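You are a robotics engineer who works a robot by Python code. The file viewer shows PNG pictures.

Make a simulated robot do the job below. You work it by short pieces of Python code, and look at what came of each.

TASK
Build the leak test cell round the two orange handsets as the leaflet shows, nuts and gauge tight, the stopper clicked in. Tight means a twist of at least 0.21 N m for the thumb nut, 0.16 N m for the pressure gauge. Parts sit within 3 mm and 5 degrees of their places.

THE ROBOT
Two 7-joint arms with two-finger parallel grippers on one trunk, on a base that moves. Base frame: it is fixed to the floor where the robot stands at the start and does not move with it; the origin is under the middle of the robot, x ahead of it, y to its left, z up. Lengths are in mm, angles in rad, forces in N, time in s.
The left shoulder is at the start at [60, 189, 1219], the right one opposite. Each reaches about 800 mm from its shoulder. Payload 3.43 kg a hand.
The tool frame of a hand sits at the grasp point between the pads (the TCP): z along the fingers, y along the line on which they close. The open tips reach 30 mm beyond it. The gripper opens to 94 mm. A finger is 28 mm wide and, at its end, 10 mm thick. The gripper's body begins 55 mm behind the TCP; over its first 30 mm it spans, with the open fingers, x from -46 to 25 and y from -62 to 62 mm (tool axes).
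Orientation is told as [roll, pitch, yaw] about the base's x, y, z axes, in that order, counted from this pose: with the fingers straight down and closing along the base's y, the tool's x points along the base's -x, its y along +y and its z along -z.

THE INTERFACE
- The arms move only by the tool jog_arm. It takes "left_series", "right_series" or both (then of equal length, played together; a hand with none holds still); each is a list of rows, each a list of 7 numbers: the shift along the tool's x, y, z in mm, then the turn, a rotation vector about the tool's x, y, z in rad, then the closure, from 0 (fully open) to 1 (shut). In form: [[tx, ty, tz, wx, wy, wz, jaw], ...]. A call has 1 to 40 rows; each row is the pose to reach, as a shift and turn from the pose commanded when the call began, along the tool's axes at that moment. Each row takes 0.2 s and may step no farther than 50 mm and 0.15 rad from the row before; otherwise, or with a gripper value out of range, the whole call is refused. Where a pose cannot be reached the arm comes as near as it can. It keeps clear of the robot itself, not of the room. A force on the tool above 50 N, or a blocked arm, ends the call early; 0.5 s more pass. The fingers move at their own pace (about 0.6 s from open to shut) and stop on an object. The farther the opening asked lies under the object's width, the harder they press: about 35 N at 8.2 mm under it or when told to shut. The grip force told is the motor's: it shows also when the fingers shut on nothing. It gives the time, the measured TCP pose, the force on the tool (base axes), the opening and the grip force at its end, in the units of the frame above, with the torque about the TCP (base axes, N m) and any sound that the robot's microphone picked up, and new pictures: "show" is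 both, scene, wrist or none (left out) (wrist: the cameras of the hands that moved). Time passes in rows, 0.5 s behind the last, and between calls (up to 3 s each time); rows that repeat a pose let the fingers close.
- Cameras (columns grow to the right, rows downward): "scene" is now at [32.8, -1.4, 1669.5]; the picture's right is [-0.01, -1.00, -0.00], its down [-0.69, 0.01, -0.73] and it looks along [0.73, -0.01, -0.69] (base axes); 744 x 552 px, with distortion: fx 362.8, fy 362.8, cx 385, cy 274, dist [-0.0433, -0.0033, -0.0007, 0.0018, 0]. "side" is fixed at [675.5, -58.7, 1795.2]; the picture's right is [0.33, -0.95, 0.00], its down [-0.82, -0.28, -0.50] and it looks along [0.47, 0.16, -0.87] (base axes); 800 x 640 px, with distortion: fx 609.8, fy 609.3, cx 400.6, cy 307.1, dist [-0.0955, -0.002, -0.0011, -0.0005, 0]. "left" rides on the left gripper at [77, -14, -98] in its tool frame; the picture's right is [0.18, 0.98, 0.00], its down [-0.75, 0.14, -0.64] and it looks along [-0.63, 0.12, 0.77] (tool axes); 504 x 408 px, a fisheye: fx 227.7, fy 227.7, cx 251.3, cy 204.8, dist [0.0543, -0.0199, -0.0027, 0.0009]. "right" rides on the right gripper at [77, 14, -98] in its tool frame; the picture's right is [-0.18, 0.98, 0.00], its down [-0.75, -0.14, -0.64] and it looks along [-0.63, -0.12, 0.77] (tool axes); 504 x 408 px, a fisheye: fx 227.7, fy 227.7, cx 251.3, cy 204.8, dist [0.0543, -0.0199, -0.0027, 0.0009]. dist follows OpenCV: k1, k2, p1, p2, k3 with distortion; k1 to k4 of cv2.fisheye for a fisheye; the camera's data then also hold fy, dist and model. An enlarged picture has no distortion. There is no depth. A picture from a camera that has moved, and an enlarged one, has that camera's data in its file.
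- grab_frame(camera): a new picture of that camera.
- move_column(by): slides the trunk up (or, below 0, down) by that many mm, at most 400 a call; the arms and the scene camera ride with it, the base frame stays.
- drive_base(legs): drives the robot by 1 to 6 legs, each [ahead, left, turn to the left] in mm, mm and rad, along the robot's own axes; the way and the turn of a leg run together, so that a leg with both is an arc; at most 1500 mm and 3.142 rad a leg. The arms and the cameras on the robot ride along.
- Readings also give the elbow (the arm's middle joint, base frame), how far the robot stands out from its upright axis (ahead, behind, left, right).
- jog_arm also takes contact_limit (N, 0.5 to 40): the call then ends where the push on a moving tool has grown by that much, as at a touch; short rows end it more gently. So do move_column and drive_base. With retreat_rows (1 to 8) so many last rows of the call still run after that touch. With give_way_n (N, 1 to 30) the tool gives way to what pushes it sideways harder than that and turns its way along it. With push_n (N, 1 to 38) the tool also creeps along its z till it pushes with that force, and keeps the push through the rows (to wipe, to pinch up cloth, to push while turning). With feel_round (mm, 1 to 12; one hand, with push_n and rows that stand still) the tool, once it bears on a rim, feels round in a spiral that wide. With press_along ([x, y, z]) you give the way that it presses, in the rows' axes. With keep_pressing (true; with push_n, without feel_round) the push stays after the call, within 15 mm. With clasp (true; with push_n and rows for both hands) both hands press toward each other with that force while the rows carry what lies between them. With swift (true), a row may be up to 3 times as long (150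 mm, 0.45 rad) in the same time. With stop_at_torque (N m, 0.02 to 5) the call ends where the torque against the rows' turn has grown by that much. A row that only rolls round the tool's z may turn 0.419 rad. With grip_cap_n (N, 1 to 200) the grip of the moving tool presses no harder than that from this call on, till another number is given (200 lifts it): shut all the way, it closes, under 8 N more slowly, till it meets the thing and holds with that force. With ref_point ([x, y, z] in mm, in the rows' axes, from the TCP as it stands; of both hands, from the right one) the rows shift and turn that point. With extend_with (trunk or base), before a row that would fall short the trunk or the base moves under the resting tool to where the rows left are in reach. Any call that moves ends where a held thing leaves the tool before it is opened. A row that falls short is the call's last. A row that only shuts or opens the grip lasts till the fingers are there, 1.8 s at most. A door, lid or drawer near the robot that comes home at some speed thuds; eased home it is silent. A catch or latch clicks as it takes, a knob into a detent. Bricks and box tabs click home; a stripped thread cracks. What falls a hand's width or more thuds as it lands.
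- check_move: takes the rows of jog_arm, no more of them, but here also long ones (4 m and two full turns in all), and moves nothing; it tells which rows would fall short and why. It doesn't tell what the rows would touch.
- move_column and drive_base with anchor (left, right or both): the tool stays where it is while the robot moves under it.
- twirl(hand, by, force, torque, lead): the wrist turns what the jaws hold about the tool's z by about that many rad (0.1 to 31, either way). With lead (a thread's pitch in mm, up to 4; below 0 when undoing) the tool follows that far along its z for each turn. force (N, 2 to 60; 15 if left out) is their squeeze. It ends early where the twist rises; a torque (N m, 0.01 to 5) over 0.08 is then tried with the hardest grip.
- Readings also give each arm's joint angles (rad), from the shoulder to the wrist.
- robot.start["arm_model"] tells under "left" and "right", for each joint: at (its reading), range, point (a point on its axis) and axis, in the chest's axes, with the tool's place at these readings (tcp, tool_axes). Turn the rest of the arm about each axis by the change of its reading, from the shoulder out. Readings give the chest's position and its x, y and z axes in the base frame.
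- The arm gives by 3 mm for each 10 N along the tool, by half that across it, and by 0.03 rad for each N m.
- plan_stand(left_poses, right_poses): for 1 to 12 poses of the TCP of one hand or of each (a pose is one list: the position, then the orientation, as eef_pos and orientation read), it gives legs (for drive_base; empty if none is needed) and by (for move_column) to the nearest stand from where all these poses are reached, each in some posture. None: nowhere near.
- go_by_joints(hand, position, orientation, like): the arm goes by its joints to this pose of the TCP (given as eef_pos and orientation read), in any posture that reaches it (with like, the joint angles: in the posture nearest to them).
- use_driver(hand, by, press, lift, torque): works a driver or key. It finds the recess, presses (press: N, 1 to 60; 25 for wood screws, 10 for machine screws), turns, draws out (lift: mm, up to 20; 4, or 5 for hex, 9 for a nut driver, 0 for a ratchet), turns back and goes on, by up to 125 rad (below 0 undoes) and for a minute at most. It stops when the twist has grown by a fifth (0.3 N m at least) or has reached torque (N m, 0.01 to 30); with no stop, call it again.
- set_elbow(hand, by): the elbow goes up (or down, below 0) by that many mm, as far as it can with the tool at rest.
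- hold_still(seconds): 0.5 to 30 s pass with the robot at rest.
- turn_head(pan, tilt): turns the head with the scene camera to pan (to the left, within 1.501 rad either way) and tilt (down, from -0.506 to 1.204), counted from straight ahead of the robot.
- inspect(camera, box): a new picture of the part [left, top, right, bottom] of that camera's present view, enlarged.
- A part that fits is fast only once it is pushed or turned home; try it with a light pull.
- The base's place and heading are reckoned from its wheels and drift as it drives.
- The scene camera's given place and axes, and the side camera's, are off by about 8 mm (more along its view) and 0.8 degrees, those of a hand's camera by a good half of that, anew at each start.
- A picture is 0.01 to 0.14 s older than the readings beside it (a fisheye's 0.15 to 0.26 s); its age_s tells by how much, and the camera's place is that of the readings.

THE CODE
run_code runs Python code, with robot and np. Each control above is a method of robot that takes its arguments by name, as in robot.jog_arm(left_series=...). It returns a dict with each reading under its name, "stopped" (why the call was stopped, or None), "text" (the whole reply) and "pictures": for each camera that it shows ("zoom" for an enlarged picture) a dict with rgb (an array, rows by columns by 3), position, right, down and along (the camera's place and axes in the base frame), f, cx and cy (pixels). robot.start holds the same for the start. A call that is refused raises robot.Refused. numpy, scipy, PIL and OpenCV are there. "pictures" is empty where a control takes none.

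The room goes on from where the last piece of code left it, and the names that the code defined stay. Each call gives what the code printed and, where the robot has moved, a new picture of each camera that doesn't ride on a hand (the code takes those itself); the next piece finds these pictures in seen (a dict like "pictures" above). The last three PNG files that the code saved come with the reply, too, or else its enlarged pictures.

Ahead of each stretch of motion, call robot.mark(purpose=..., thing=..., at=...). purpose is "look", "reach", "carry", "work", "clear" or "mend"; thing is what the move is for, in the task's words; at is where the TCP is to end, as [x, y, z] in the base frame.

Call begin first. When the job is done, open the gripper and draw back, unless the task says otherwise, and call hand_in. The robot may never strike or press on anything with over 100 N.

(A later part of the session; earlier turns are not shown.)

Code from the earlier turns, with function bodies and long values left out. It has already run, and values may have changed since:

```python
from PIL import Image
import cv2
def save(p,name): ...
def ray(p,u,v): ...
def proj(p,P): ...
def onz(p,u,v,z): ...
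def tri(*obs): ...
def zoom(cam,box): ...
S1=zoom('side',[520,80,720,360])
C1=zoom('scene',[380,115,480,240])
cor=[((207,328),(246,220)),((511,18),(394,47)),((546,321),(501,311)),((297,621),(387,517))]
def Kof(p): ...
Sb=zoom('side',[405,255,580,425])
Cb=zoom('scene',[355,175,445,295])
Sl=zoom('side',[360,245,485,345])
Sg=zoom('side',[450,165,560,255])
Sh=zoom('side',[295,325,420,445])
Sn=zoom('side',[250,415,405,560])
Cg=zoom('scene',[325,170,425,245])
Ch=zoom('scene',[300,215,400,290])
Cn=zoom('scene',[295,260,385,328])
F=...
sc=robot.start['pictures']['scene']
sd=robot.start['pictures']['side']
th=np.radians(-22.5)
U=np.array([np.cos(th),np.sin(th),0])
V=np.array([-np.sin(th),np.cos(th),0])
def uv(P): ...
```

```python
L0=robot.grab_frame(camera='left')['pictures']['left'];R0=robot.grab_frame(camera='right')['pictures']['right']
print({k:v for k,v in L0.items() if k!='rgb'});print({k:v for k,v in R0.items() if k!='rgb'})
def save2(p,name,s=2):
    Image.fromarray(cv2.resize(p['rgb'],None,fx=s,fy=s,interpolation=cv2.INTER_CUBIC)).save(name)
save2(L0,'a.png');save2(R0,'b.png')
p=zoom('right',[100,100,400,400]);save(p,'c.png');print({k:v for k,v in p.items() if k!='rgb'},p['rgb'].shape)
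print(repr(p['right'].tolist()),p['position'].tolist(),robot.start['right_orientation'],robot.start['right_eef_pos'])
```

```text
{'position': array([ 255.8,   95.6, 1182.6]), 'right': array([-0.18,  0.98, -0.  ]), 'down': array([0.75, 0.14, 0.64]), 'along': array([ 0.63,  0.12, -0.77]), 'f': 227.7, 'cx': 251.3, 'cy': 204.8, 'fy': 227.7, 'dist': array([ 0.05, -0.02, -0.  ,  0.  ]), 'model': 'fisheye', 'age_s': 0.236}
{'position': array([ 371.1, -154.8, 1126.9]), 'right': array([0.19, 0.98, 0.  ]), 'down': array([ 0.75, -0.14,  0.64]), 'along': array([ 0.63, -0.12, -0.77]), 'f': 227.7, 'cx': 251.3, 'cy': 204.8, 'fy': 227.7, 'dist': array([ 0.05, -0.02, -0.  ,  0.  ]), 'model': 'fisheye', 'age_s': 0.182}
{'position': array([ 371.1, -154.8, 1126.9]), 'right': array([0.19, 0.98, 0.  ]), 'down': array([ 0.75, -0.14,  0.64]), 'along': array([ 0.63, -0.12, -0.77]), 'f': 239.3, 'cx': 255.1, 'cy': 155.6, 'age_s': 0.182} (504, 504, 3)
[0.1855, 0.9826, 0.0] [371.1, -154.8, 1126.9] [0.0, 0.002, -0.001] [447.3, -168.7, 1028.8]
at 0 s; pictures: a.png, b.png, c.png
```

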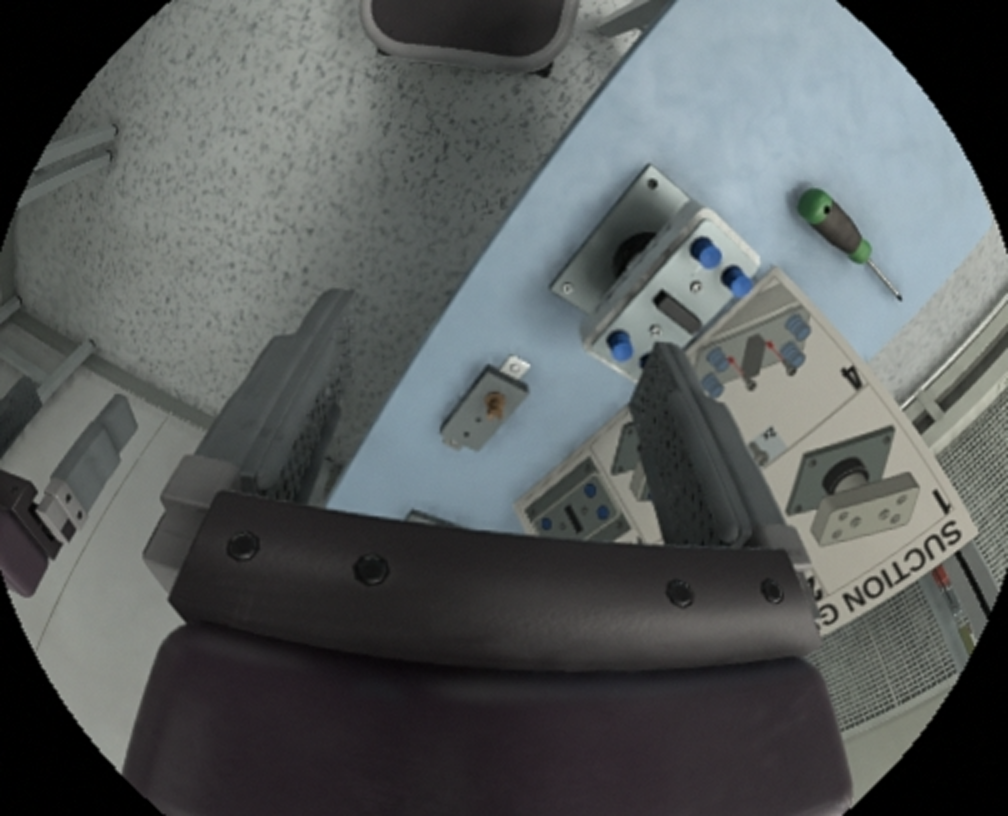

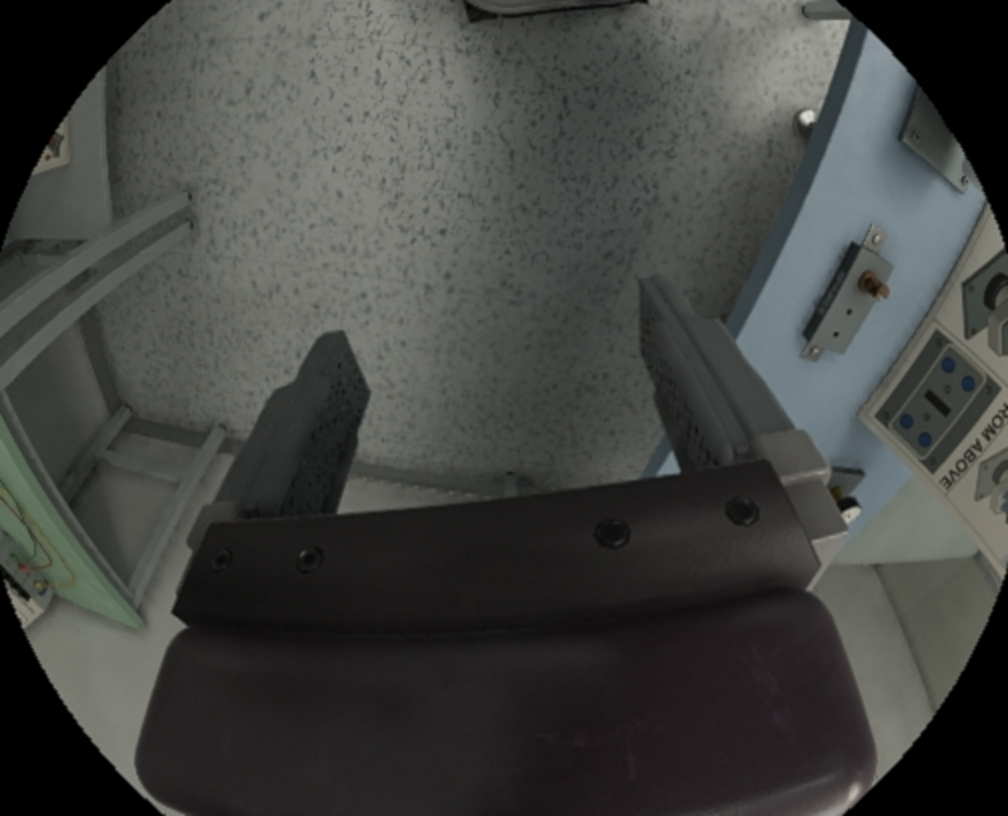

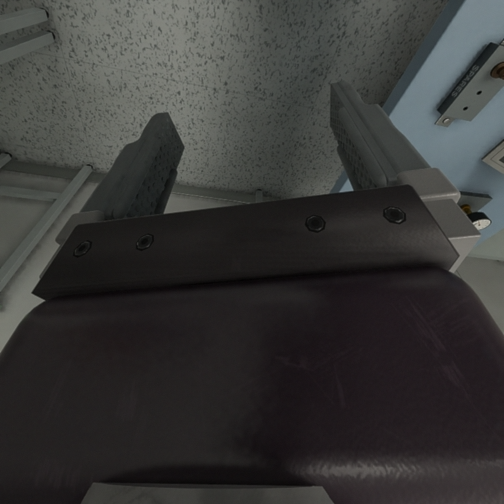

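```python
from scipy.spatial.transform import Rotation as Rot
from scipy.optimize import least_squares
print(tri((L0,274,38),(R0,323,1.5)),tri((L0,190,28),(R0,235,11)))
for z in (0,100,200): print(z,onz(L0,240,35,z),onz(R0,280,7,z),onz(L0,274,38,z),onz(L0,190,28,z))
print('thing',uv(onz(R0,403,62,0)),uv(onz(R0,403,5,0)),uv(onz(L0,301,15,0)))
R_DOWN=np.diag([-1.,1,-1])
def Rof(o): return Rot.from_euler('xyz',o).as_matrix()@R_DOWN
def rpy(R): return Rot.from_matrix(R@R_DOWN.T).as_euler('xyz')
def B(u,v,z): return U*u+V*v+np.array([0,0,z])
hd=np.radians(67.5)
def PP(u,v,z,y=0): return [*map(float,B(u,v,z)),0,0,float(hd+y)]
r=robot.plan_stand(left_poses=[PP(922,610,800),PP(720,390,800),PP(715,520,830),PP(1106,387,820),PP(1106,387,1180),PP(1166,447,1010),PP(914,368,930),PP(1132,576,820)],right_poses=[PP(1418,530,810),PP(1106,330,820),PP(1132,576,820),PP(1106,387,1100)])
print(r)
save(zoom('left',[150,0,350,90]),'a.png');save(zoom('right',[350,0,450,100]),'b.png');save(zoom('left',[0,170,100,310]),'c.png')
```

```text
(array([213.  , 194.14,   0.5 ]), [1.7, 1.7]) (array([ 220.36, -193.85,   46.41]), [2.0, 2.0])
0 [227.72  35.36   0.  ] [226.73  -1.26   0.  ] [211.4  193.48   0.  ] [ 220.78 -204.64    0.  ]
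100 [230.09  40.46 100.  ] [239.54 -14.88 100.  ] [215.15 185.2  100.  ] [ 223.74 -179.25  100.  ]
200 [232.47  45.55 200.  ] [252.35 -28.51 200.  ] [218.91 176.93 200.  ] [ 226.7  -153.86  200.  ]
thing [241.26 754.22   0.  ] [-47.22 649.35   0.  ] [-48.96 294.97   0.  ]
{'stopped': None, 'text': 'legs: None\nby: None', 'legs': None, 'by': None, 'pictures': {}}
at 0 s; pictures: scene, side, a.png, b.png, c.png
```

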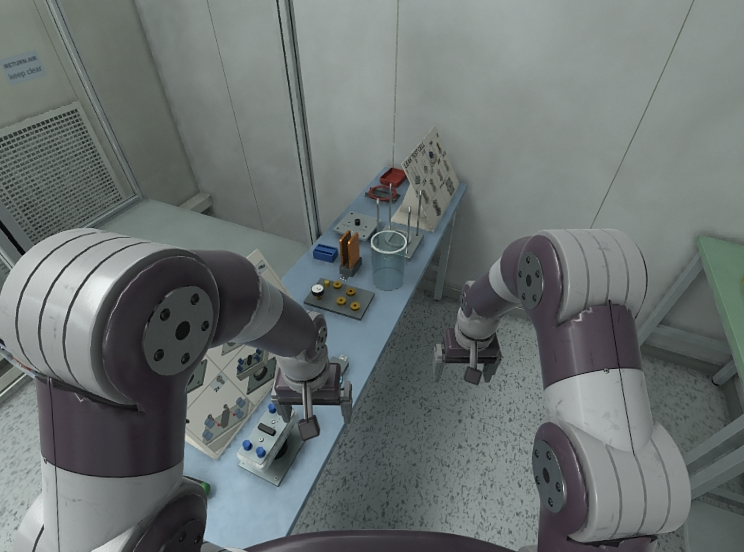

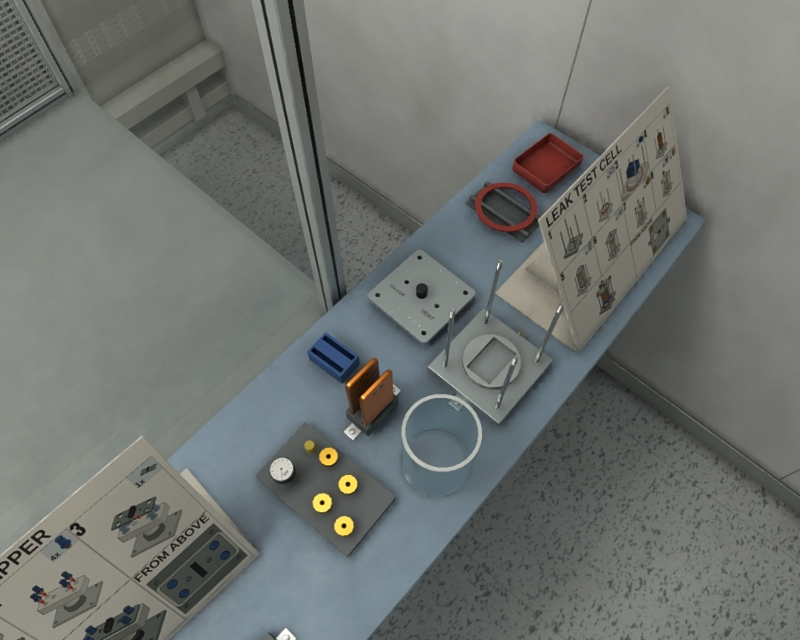

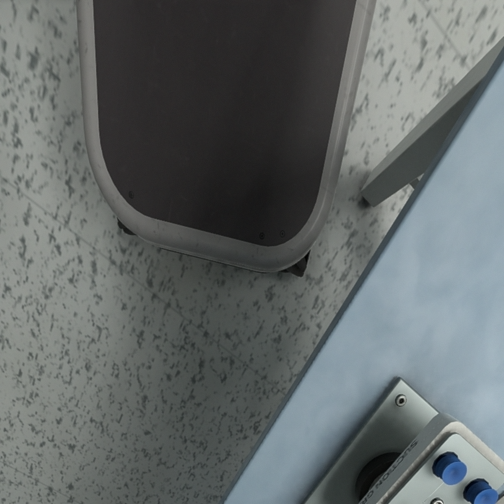

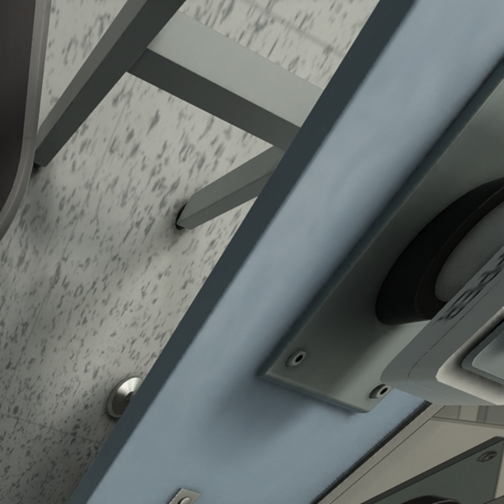

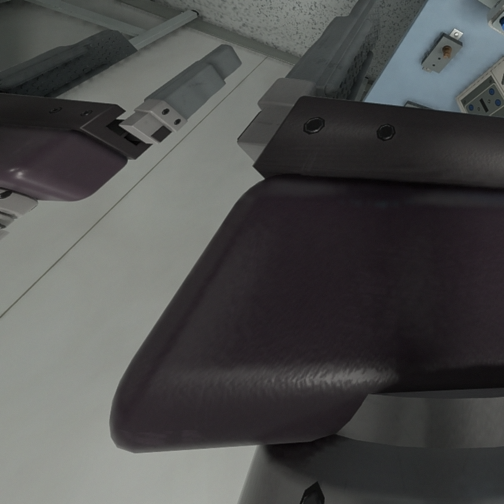

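```python
AM=robot.start['arm_model']
def fk(h,q,allp=False):
    m=AM[h];R=np.eye(3);t=np.zeros(3);pts=[]
    for i in range(7):
        a=np.array(m['axis'][i]);a=a/np.linalg.norm(a);p=np.array(m['point'][i])
        pts.append(R@p+t)
        Ri=Rot.from_rotvec(a*(q[i]-m['at'][i])).as_matrix()
        t=R@(p-Ri@p)+t;R=R@Ri
    P=R@np.array(m['tcp'])+t;RR=R@np.array(m['tool_axes']).T
    return (P,RR,np.array(pts)) if allp else (P,RR)
P,RR,pts=fk('left',[0,0,0,0,0,0,0],True);print(P,pts)
rg=AM['left']['range']
g=np.array(np.meshgrid(np.linspace(*rg[1],90),np.linspace(*rg[2],60),np.linspace(*rg[3],90))).reshape(3,-1).T
j6=np.pi-g.sum(1); g=g[(j6<0.9)&(j6>-1.95)]
def rot2(vec,a): return np.stack([vec[0]*np.cos(a)+vec[2]*np.sin(a),-vec[0]*np.sin(a)+vec[2]*np.cos(a)],1)
w=rot2(pts[2]-pts[1],g[:,0])+rot2(pts[3]-pts[2],g[:,:2].sum(1))+rot2(pts[5]-pts[3],g.sum(1))
w[:,1]-=205
for dz in range(-650,50,50):
    s=w[abs(w[:,1]-dz)<4]
    if len(s): print(dz,s[:,0].min().round(),s[:,0].max().round())
for k,o in F.items():
    if k in('rodA_t','rodB_t','rodC_t','rodD_t','knob','cr1','cr3','n1','n4','gauge','stop','h1a','h2b','gs1','gs2'): print(k,uv(tri(*o)[0]))
```

```text
[ 57.08 189.04 793.4 ] [[ 58.4  189.   -99.5 ]
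 [ 58.21 188.98   0.5 ]
 [ 58.05 189.   159.23]
 [ 92.49 189.02 318.03]
 [ 57.72 189.07 404.52]
 [ 57.43 189.11 588.4 ]
 [ 57.33 189.01 658.4 ]]
-650 -249.0 397.0
-600 -288.0 445.0
-550 -320.0 485.0
-500 -342.0 516.0
-450 -355.0 537.0
-400 -365.0 550.0
-350 -366.0 555.0
-300 -167.0 551.0
-250 -108.0 540.0
-200 -84.0 519.0
-150 145.0 490.0
-100 163.0 440.0
-50 167.0 363.0
rodA_t [1165.86  445.58  989.37]
rodB_t [1167.78  326.94  984.86]
rodC_t [1045.19  327.71  988.5 ]
rodD_t [1044.9   446.61  991.43]
knob [1132.29  576.24  812.81]
gs1 [1384.83  663.2   762.31]
gs2 [1384.67  511.26  757.79]
cr1 [945.04 650.83 805.24]
cr3 [898.97 568.27 805.58]
h1a [865.41 506.68 921.32]
h2b [929.47 476.53 915.14]
n1 [783.75 486.69 796.71]
n4 [719.45 389.67 794.33]
gauge [714.02 519.69 829.31]
stop [775.93 522.72 801.31]
at 0 s; pictures: none, as the robot has not moved
```

```python
for i,(a,b) in enumerate(cor): F['lf%d'%i]=[(S1,*a),(C1,*b)]
F['tc1']=[(S1,591,322),(C1,536,307)];F['tc2']=[(S1,211,104),(C1,174,232)]
def adj(p,d):
    q=dict(p);R=Rot.from_rotvec(d[3:]).as_matrix()
    q['position']=p['position']+d[:3]
    for k in('right','down','along'): q[k]=R@p[k]
    return q
groups=[['rodA_t','rodB_t','rodC_t','rodD_t'],['lid1','lid2','lid3','lid4','lidG','lidV'],['cr1','cr2','cr3','cr4'],['tr1','tr2','tr3','tr4'],['n1','n2','n3','n4'],['cr3b','cr4b','hs2b','tc1','tc2'],['lf0','lf1'],['hsscr','bscr']]
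def pts_(x):
    out={};res=[]
    for k,(a,b) in F.items():
        pa,pb=adj(a[0],x[:6]),adj(b[0],x[6:])
        o1,d1=ray(pa,*a[1:]);o2,d2=ray(pb,*b[1:]);n=np.cross(d1,d2);res.append((o1-o2)@n/np.linalg.norm(n)/0.5)
        out[k]=tri((pa,*a[1:]),(pb,*b[1:]))[0]
    return out,res
def f(x):
    o,res=pts_(x)
    for g_ in groups:
        z=np.array([o[k][2] for k in g_]);res+=list((z-z.mean())/1.0)
    for r_ in 'ABD': res+=list((o['rod%s_t'%r_]-o['rod%s_b'%r_])[:2]/1.0)
    return np.r_[res,x[:3]/6,x[3:6]/0.009,x[6:9]/6,x[9:]/0.009]
s=least_squares(f,np.zeros(12),x_scale=[1,1,1,.001,.001,.001]*2,loss='soft_l1');X0,res=pts_(s.x);d0=s.x
print(s.x*np.array([1,1,1,57.3,57.3,57.3]*2),np.std(res))
for k in X0: print(k,uv(X0[k]))
p=zoom('left',[150,0,350,90]);print('free to',onz(p,220,0,765),onz(p,220,0,200))
Sb2=zoom('side',[425,310,557,425]);St=zoom('side',[385,385,500,505]);Ct=zoom('scene',[340,205,440,295]);Sr=zoom('side',[440,255,570,370])
save(Sb2,'a.png');save(St,'b.png');save(Ct,'c.png')
```

```text
[-2.59 -1.81  4.49  0.02  0.21 -0.21  2.59  1.81 -4.49 -0.85 -0.54  0.49] 0.7216735097518682
rodA_t [1148.43  437.75 1011.98]
rodB_t [1147.36  321.08 1011.46]
rodC_t [1030.66  322.31 1011.28]
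rodD_t [1032.59  439.61 1010.55]
rodA_b [1149.15  437.49  811.71]
rodB_b [1147.6   320.68  811.27]
rodD_b [1032.93  439.02  811.06]
pk1 [1129.35  405.35  824.66]
pk2 [1051.05  406.08  821.82]
lid1 [1176.23  620.29  816.8 ]
lid2 [1172.5   504.08  815.73]
lid3 [1055.29  507.9   816.29]
lid4 [1059.61  624.57  816.53]
lidG [1117.51  602.31  816.14]
lidV [1114.88  525.74  816.14]
knob [1117.22  564.9   837.21]
gs1 [1359.17  647.52  793.79]
gs2 [1354.26  497.73  795.25]
gr1 [1427.11  644.69  808.07]
gr2 [1377.    646.7   807.31]
cr1 [936.87 640.16 823.19]
cr2 [941.05 561.4  824.2 ]
cr3 [890.93 558.19 825.1 ]
cr4 [886.93 636.79 824.14]
cr3b [891.46 558.75 791.3 ]
cr4b [886.91 636.77 790.41]
hs1 [851.42 508.57 823.57]
hs2 [851.17 458.98 824.19]
hs2b [850.86 458.67 790.89]
hsscr [838.88 484.05 794.52]
h1a [858.36 498.96 937.42]
h1b [920.39 498.89 933.96]
h2a [858.7  468.02 937.61]
h2b [920.48 468.74 933.56]
tr1 [796.59 553.89 801.52]
tr2 [803.95 352.94 801.31]
tr3 [683.88 348.61 799.93]
tr4 [675.79 549.72 800.14]
n1 [777.52 477.41 816.93]
n2 [765.63 422.21 816.47]
n3 [716.93 432.16 816.73]
n4 [713.95 381.56 816.38]
gauge [709.52 510.66 846.28]
stop [770.16 513.19 820.2 ]
bscr [997.7  381.5  794.85]
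lf0 [1220.85  425.54 1056.79]
lf1 [1644.6   420.94 1058.56]
lf2 [1645.19  267.58  791.95]
lf3 [1222.24  272.96  791.69]
tc1 [1675.46  234.69  788.91]
tc2 [1676.93  673.94  790.21]
free to [129.94  49.7  765.  ] [-40.35 -12.4  200.  ]
at 0 s; pictures: a.png, b.png, c.png
```

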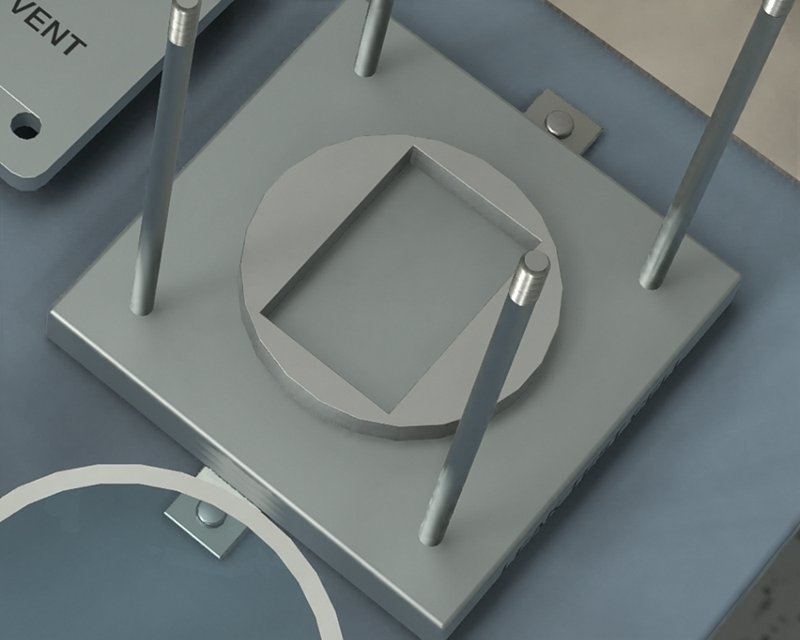

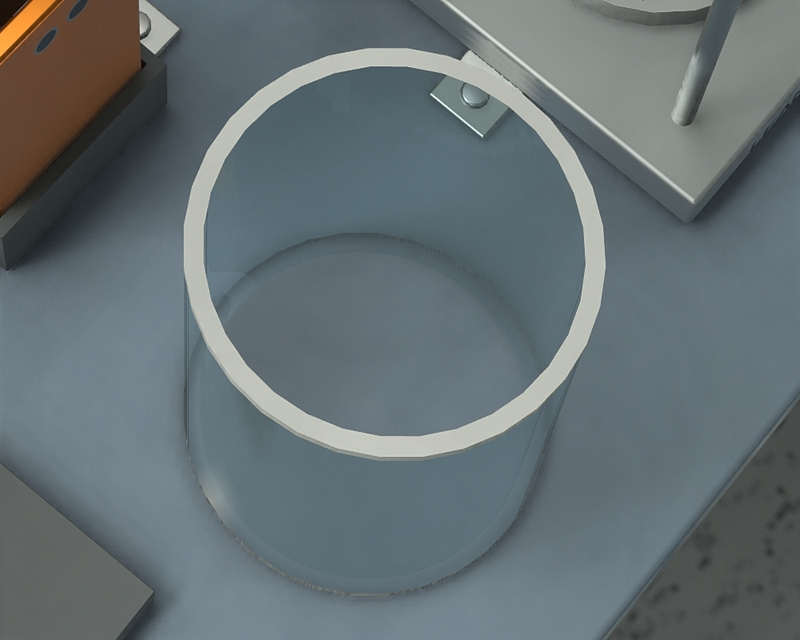

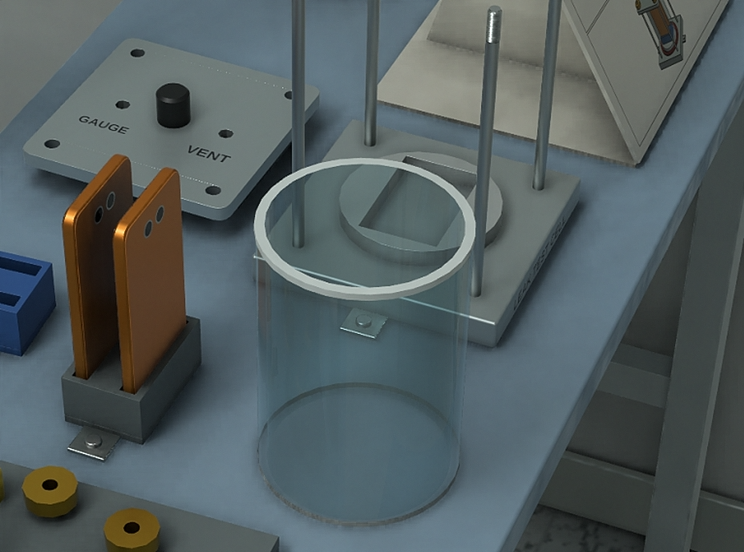

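```python
D=B(1075,65,0)[:2];t_=hd
c,s_=np.cos(-t_/2),np.sin(-t_/2)
leg=np.array([[c,-s_],[s_,c]])@D*(t_/2)/np.sin(t_/2);print(leg)
robot.mark(purpose='reach',thing='gasket and the other parts of the leak test cell',at=[float(x) for x in B(1244,512,1139)])
r=robot.move_column(by=110);print(r['stopped'],r['right_eef_pos'],r['left_eef_pos'])
r=robot.drive_base(legs=[[float(leg[0]),float(leg[1]),float(t_)]]);print(r['text'])
```

```text
[ 690.53 -909.4 ]
None [449.0, -168.4, 1138.6] [332.1, 109.6, 1193.5]
clock: 7.8
left_eef_pos: [1043.1, 18.1, 1194.6]
left_orientation: [0.001, 0.0, 1.188]
left_wrist_force: [-0.3, 0.6, 0.2]
left_ft_torque: [-0.01, 0.0, -0.01]
left_grip_width: 94.3
left_grasp_force: 0.0
left_joint angles: [-0.283, 0.171, 0.215, 2.243, 0.0, 0.513, 0.283]
left_elbow: [941.2, -109.3, 1621.4]
right_eef_pos: [1342.8, 24.2, 1138.7]
right_orientation: [0.0, 0.001, 1.191]
right_wrist_force: [0.2, 0.0, -0.6]
right_ft_torque: [-0.02, 0.0, -0.01]
right_grip_width: 94.1
right_grasp_force: 0.0
right_joint angles: [-0.054, 0.527, 0.236, 1.826, 0.0, 0.553, 0.054]
right_elbow: [1285.7, -140.8, 1557.1]
trunk travel left (down, up): [-901.0, 89.0]
robot x, y, heading: [1022.3, -327.7, 1.192]
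stands out: [493.0, 258.0, 271.0, 257.0]
chest position: [1021.5, -328.8, 1327.6]
chest axes: [[0.3704, 0.9289, -0.0008], [-0.9289, 0.3704, -0.0007], [-0.0003, 0.001, 1.0]]
head pan, tilt: [-0.012, 0.754]
cut short: leg 1
at 8 s; pictures: scene, side
```

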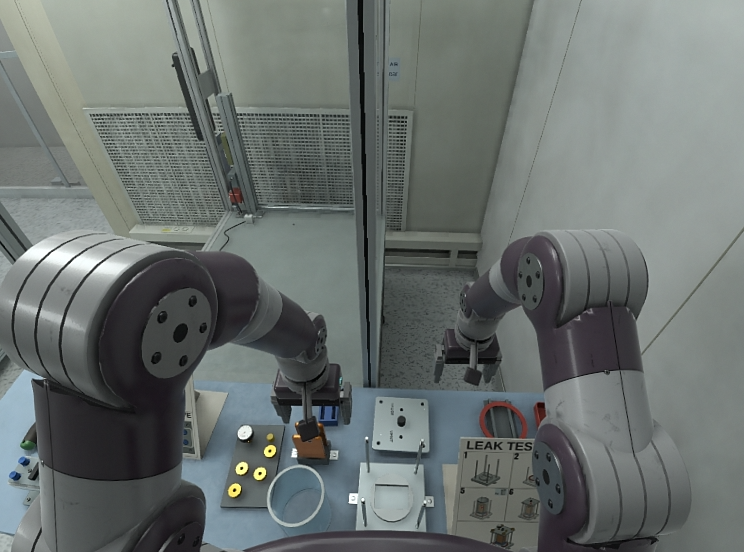

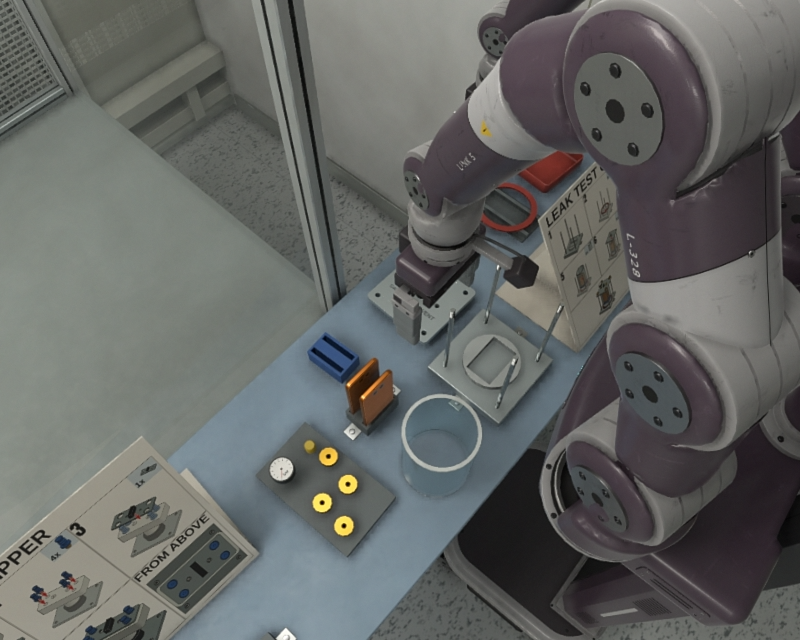

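```python
print(r['stopped'],[ (k,v) for k,v in r.items() if k not in robot.start])
robot.mark(purpose='look',thing='leak test cell parts',at=r['right_eef_pos'])
r=robot.turn_head(pan=0.0,tilt=1.15);print(r['text'])
ST=r
C2=r['pictures']['scene']
L1=robot.grab_frame(camera='left')['pictures']['left'];R1=robot.grab_frame(camera='right')['pictures']['right']
save2(L1,'a.png');save2(R1,'b.png')
Sgr=zoom('side',[380,200,550,350]);save(Sgr,'c.png')
```

```text
None [('cut short', 'leg 1')]
clock: 9.1
left_eef_pos: [1042.9, 20.7, 1194.4]
left_orientation: [0.001, 0.0, 1.19]
left_wrist_force: [-0.4, 0.1, 0.7]
left_ft_torque: [0.01, 0.0, 0.02]
left_grip_width: 94.3
left_grasp_force: 0.1
left_joint angles: [-0.283, 0.173, 0.215, 2.241, 0.0, 0.513, 0.283]
left_elbow: [941.2, -109.3, 1621.4]
right_eef_pos: [1344.0, 23.2, 1138.4]
right_orientation: [0.0, 0.001, 1.191]
right_wrist_force: [0.6, 0.6, 0.0]
right_ft_torque: [-0.03, 0.01, 0.0]
right_grip_width: 94.1
right_grasp_force: 0.0
right_joint angles: [-0.054, 0.527, 0.236, 1.824, 0.0, 0.555, 0.054]
right_elbow: [1290.3, -140.6, 1555.2]
trunk travel left (down, up): [-901.0, 89.0]
robot x, y, heading: [1022.2, -327.8, 1.192]
stands out: [494.0, 258.0, 270.0, 258.0]
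chest position: [1022.2, -327.0, 1327.7]
chest axes: [[0.3705, 0.9288, -0.0014], [-0.9288, 0.3705, 0.0001], [0.0006, 0.0013, 1.0]]
head pan, tilt: [0.0, 1.148]
at 9 s; pictures: scene, side, a.png, b.png, c.png
```

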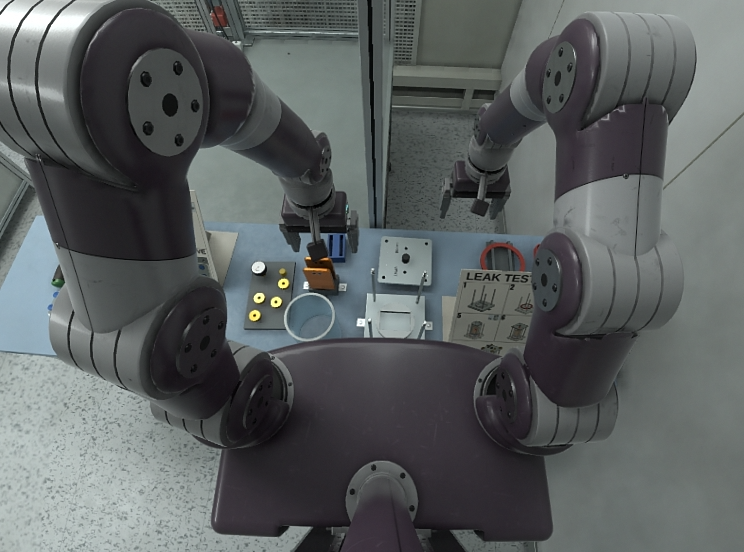

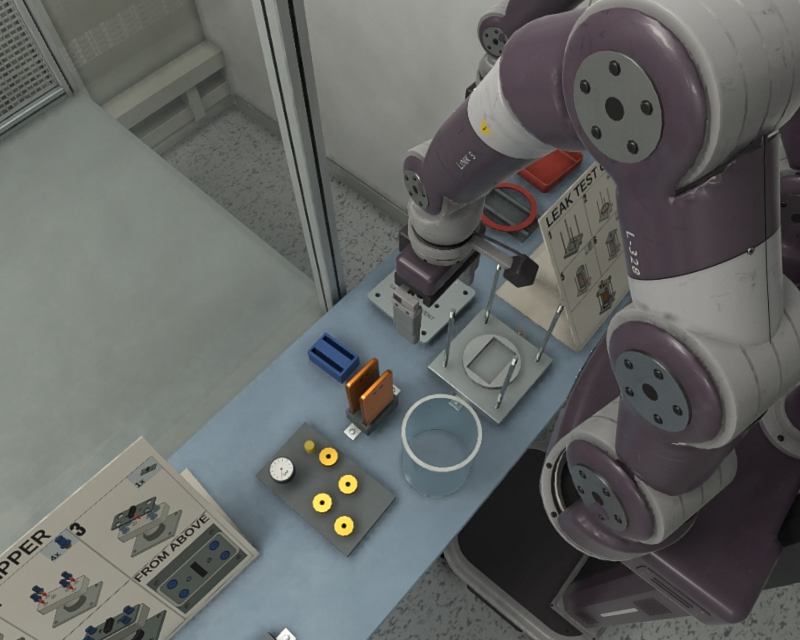

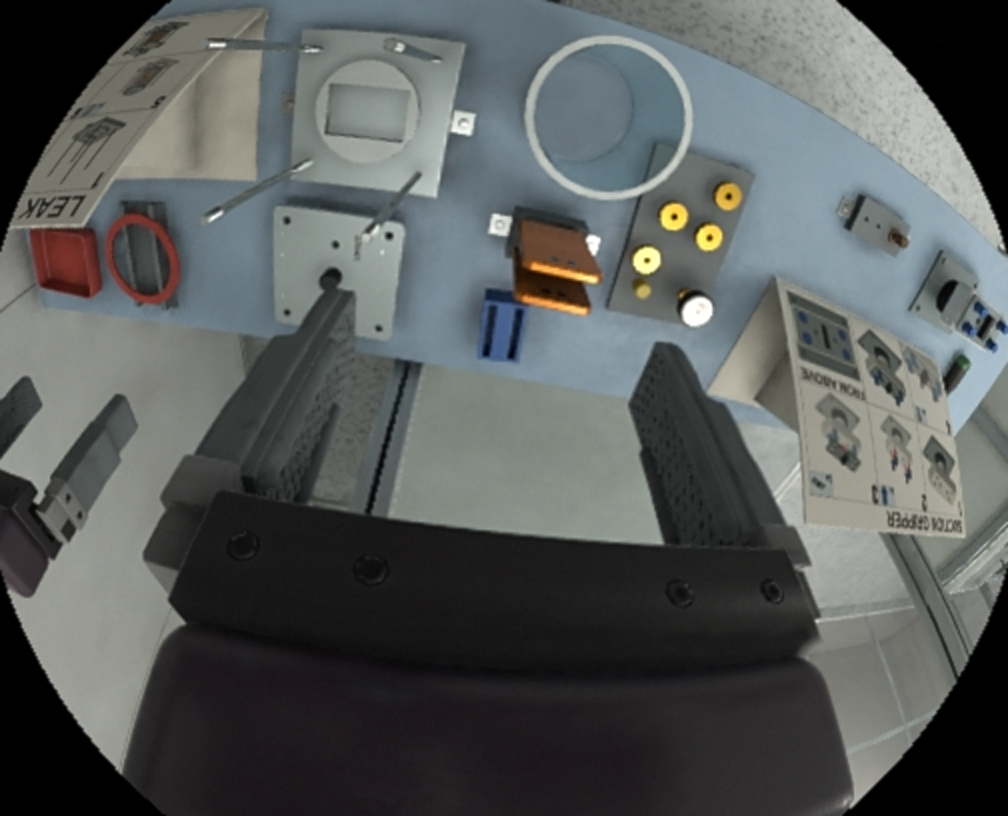

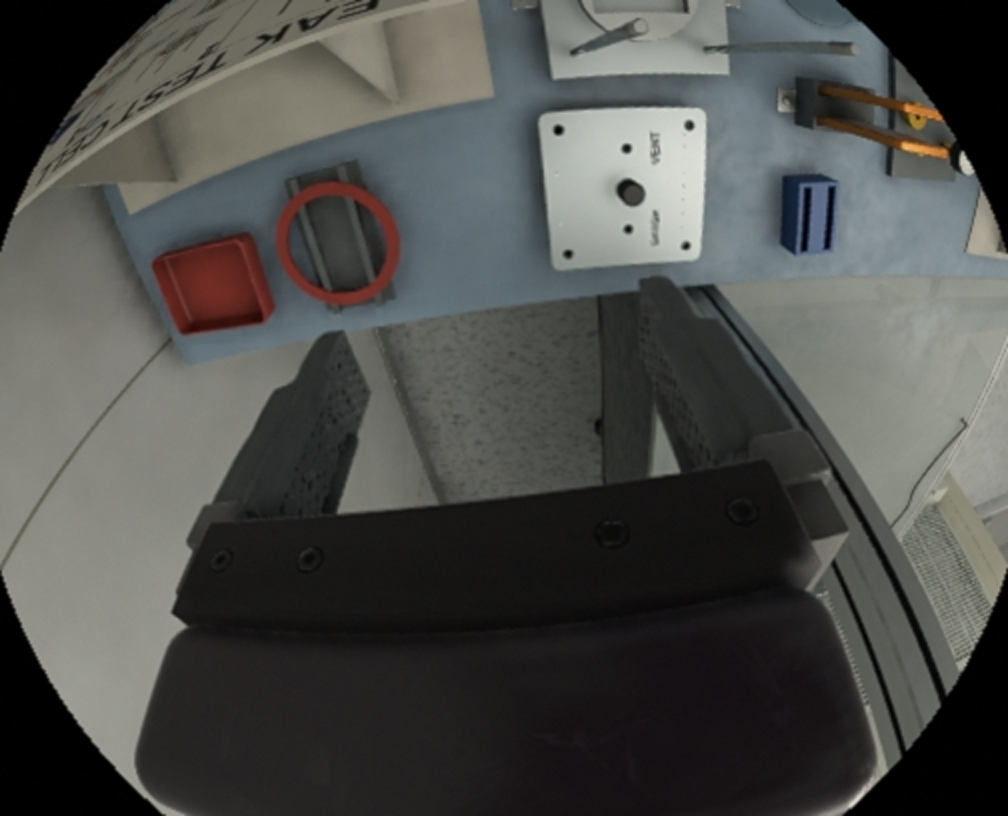

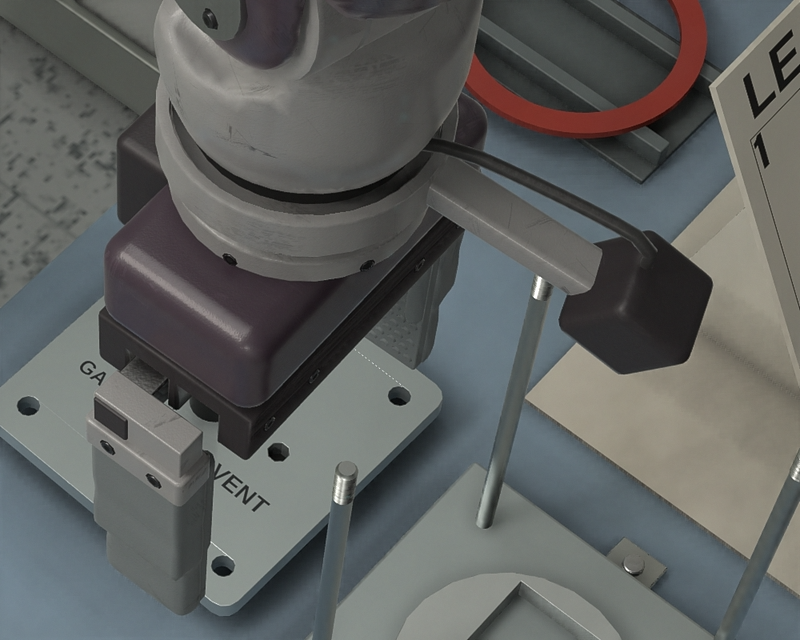

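```python
RB=np.array([U,V,[0,0,1.]])  # base -> bench
def zat(cam,Pb,hw,raw=None):
    raw=raw or robot.grab_frame(camera=cam)['pictures'][cam]
    c=proj(raw,B(*Pb))[0];Hh,Ww=raw['rgb'].shape[:2];hh=hw*Hh/Ww
    box=[max(0,c[0]-hw),max(0,c[1]-hh),min(Ww,c[0]+hw),min(Hh,c[1]+hh)]
    return zoom(cam,[int(round(b)) for b in box])
def sheet(ps,name,s=1,cols=2):
    ims=[cv2.resize(p['rgb'] if isinstance(p,dict) else p,None,fx=s,fy=s,interpolation=cv2.INTER_CUBIC) for p in ps]
    h=max(i.shape[0] for i in ims);w=max(i.shape[1] for i in ims);rows=(len(ims)+cols-1)//cols
    o=np.zeros((h*rows,w*cols,3),np.uint8)
    for k,i in enumerate(ims): o[(k//cols)*h:(k//cols)*h+i.shape[0],(k%cols)*w:(k%cols)*w+i.shape[1]]=i
    Image.fromarray(o).save(name)
L1b=zoom('left',[95,5,240,125]);L1n=zoom('left',[295,65,385,170]);L1l=zoom('left',[125,95,215,175]);L1c=zoom('left',[230,95,310,185]);L1t=zoom('left',[255,10,355,105]);L1p=zoom('left',[145,15,225,95])
R1g=zoom('right',[130,75,210,160]);R1l=zoom('right',[262,48,362,140]);R1c=zoom('right',[380,30,490,135]);R1b=zoom('right',[265,0,435,50])
for p in (L1b,L1n,L1l,L1c,L1t,L1p,R1g,R1l,R1c,R1b): print(p['rgb'].shape,p['f'],p['cx'],p['cy'],p['along'],p['position'])
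save2(L1b,'a.png');save2(L1n,'b.png');save2(L1l,'c.png')
```

```text
(504, 504, 3) 457.1 525.6 669.8 [ 0.12  0.63 -0.77] [1028.4  -57.8 1293.7]
(504, 504, 3) 799.9 -126.6 628.1 [ 0.12  0.63 -0.77] [1028.4  -57.8 1293.7]
(504, 504, 3) 1009.8 666.8 608.8 [ 0.12  0.63 -0.77] [1028.4  -57.8 1293.7]
(504, 504, 3) 1144.1 148.1 603.7 [ 0.12  0.63 -0.77] [1028.4  -57.8 1293.7]
(504, 504, 3) 677.0 28.3 817.7 [ 0.12  0.63 -0.77] [1028.4  -57.8 1293.7]
(504, 504, 3) 782.7 555.3 909.6 [ 0.12  0.63 -0.77] [1028.4  -57.8 1293.7]
(504, 504, 3) 1016.6 676.9 707.8 [ 0.34  0.54 -0.77] [1302.1  -44.  1237.5]
(504, 504, 3) 860.2 -35.1 754.4 [ 0.34  0.54 -0.77] [1302.1  -44.  1237.5]
(504, 504, 3) 280.6 -98.1 601.7 [ 0.34  0.54 -0.77] [1302.1  -44.  1237.5]
(504, 504, 3) 242.9 -17.1 520.7 [ 0.34  0.54 -0.77] [1302.1  -44.  1237.5]
at 9 s; pictures: a.png, b.png, c.png
```

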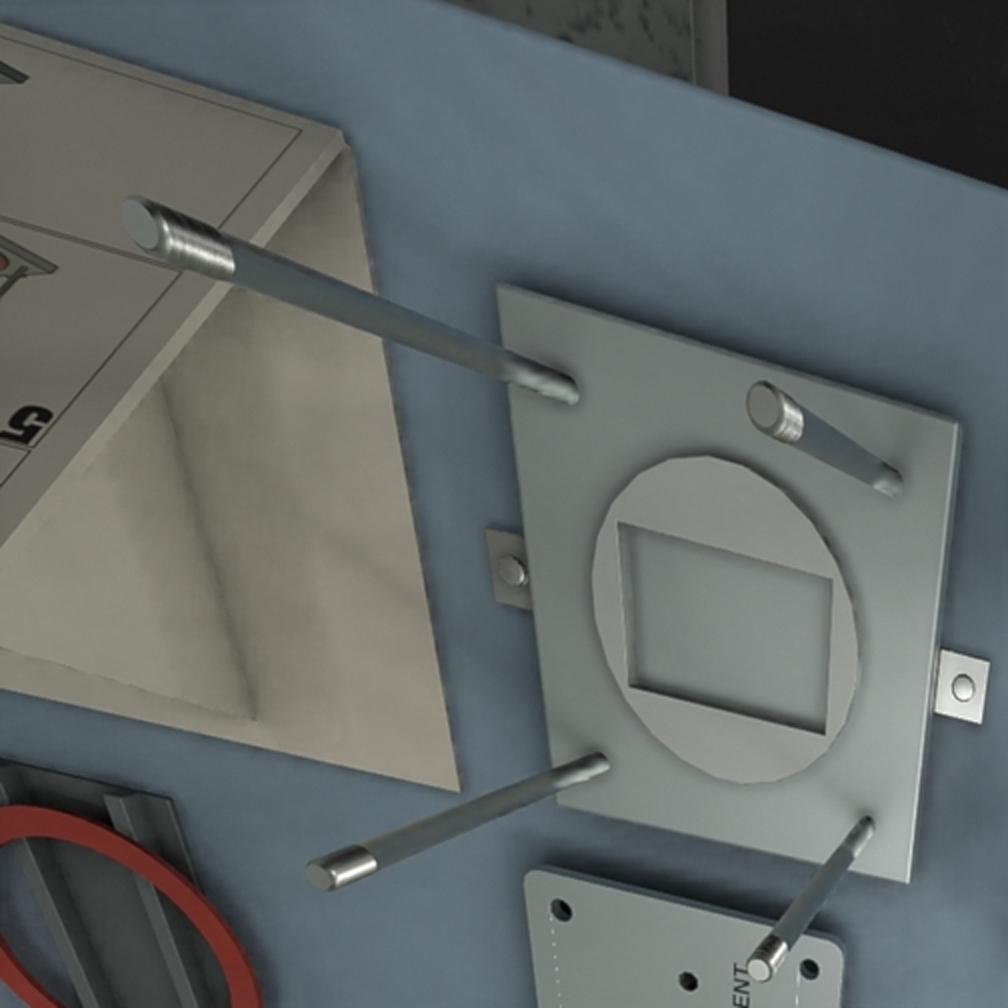

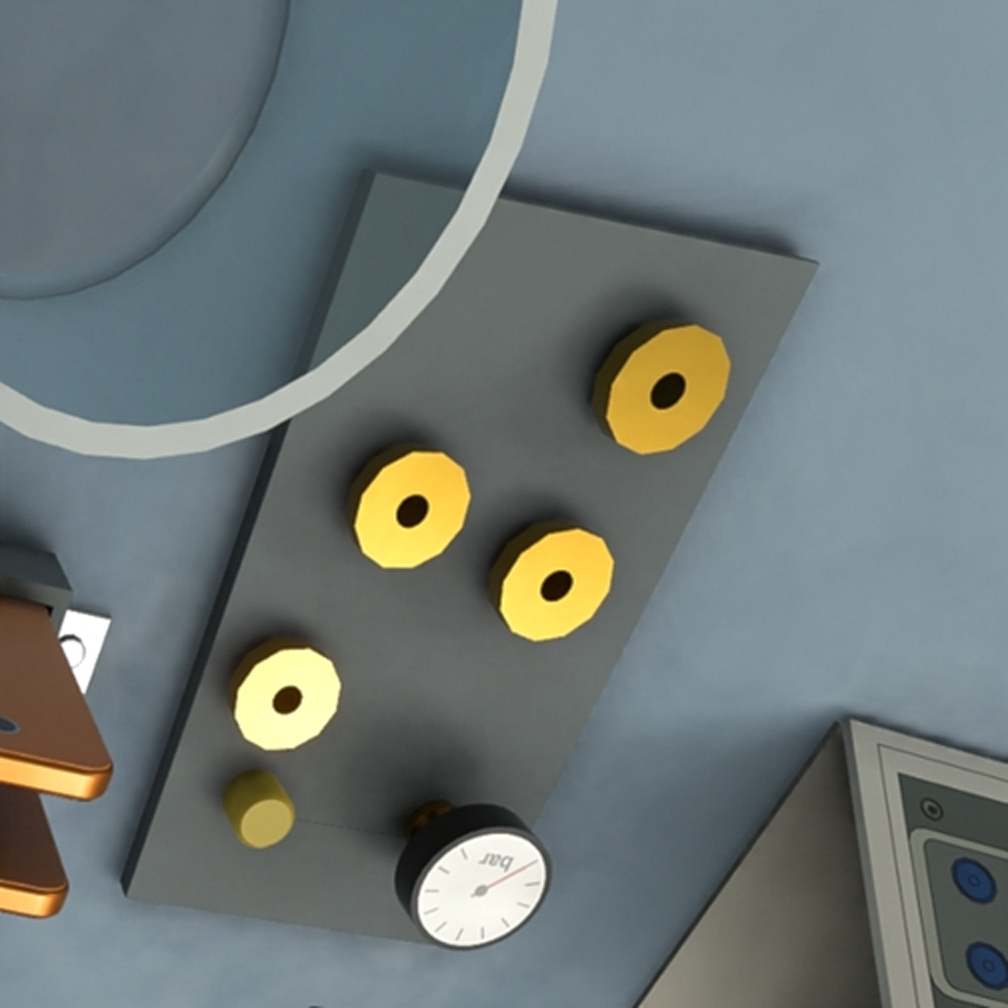

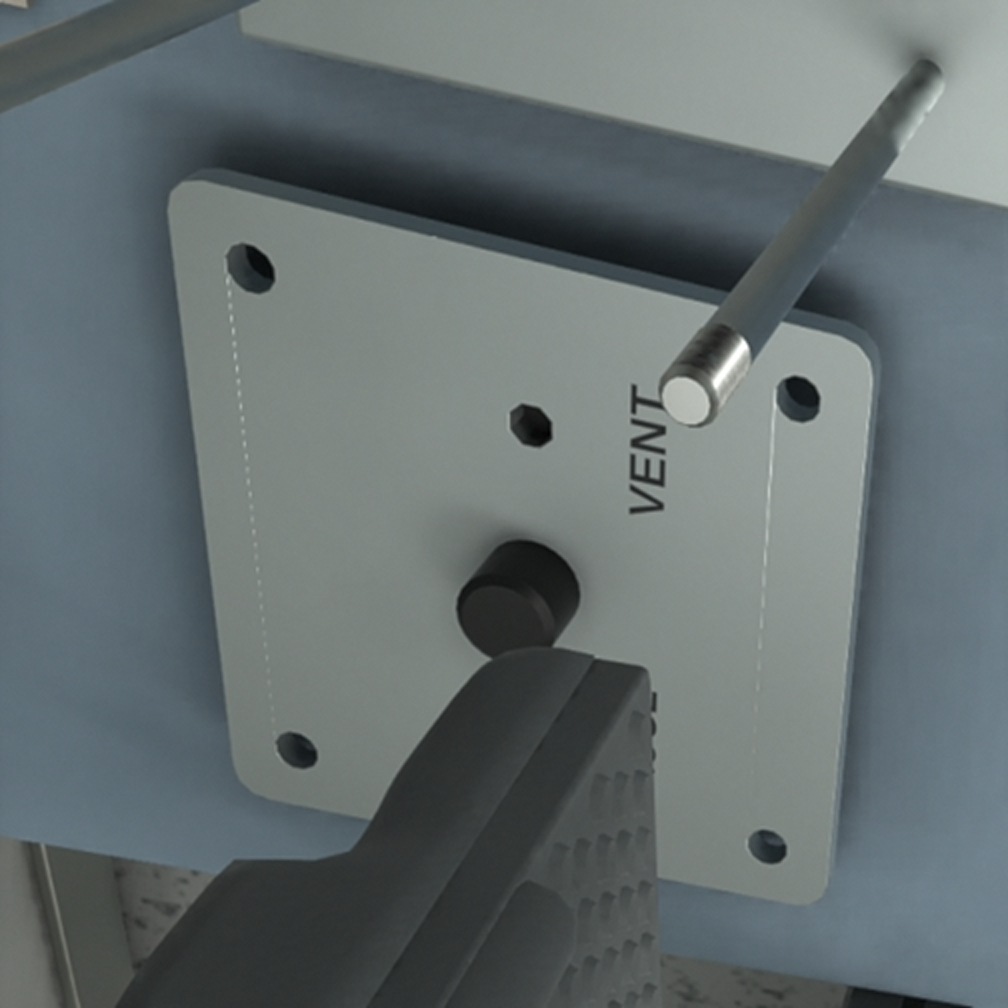

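```python
save2(R1g,'a.png');save2(R1l,'b.png');save2(R1c,'c.png')
```

```text
at 9 s; pictures: a.png, b.png, c.png
```

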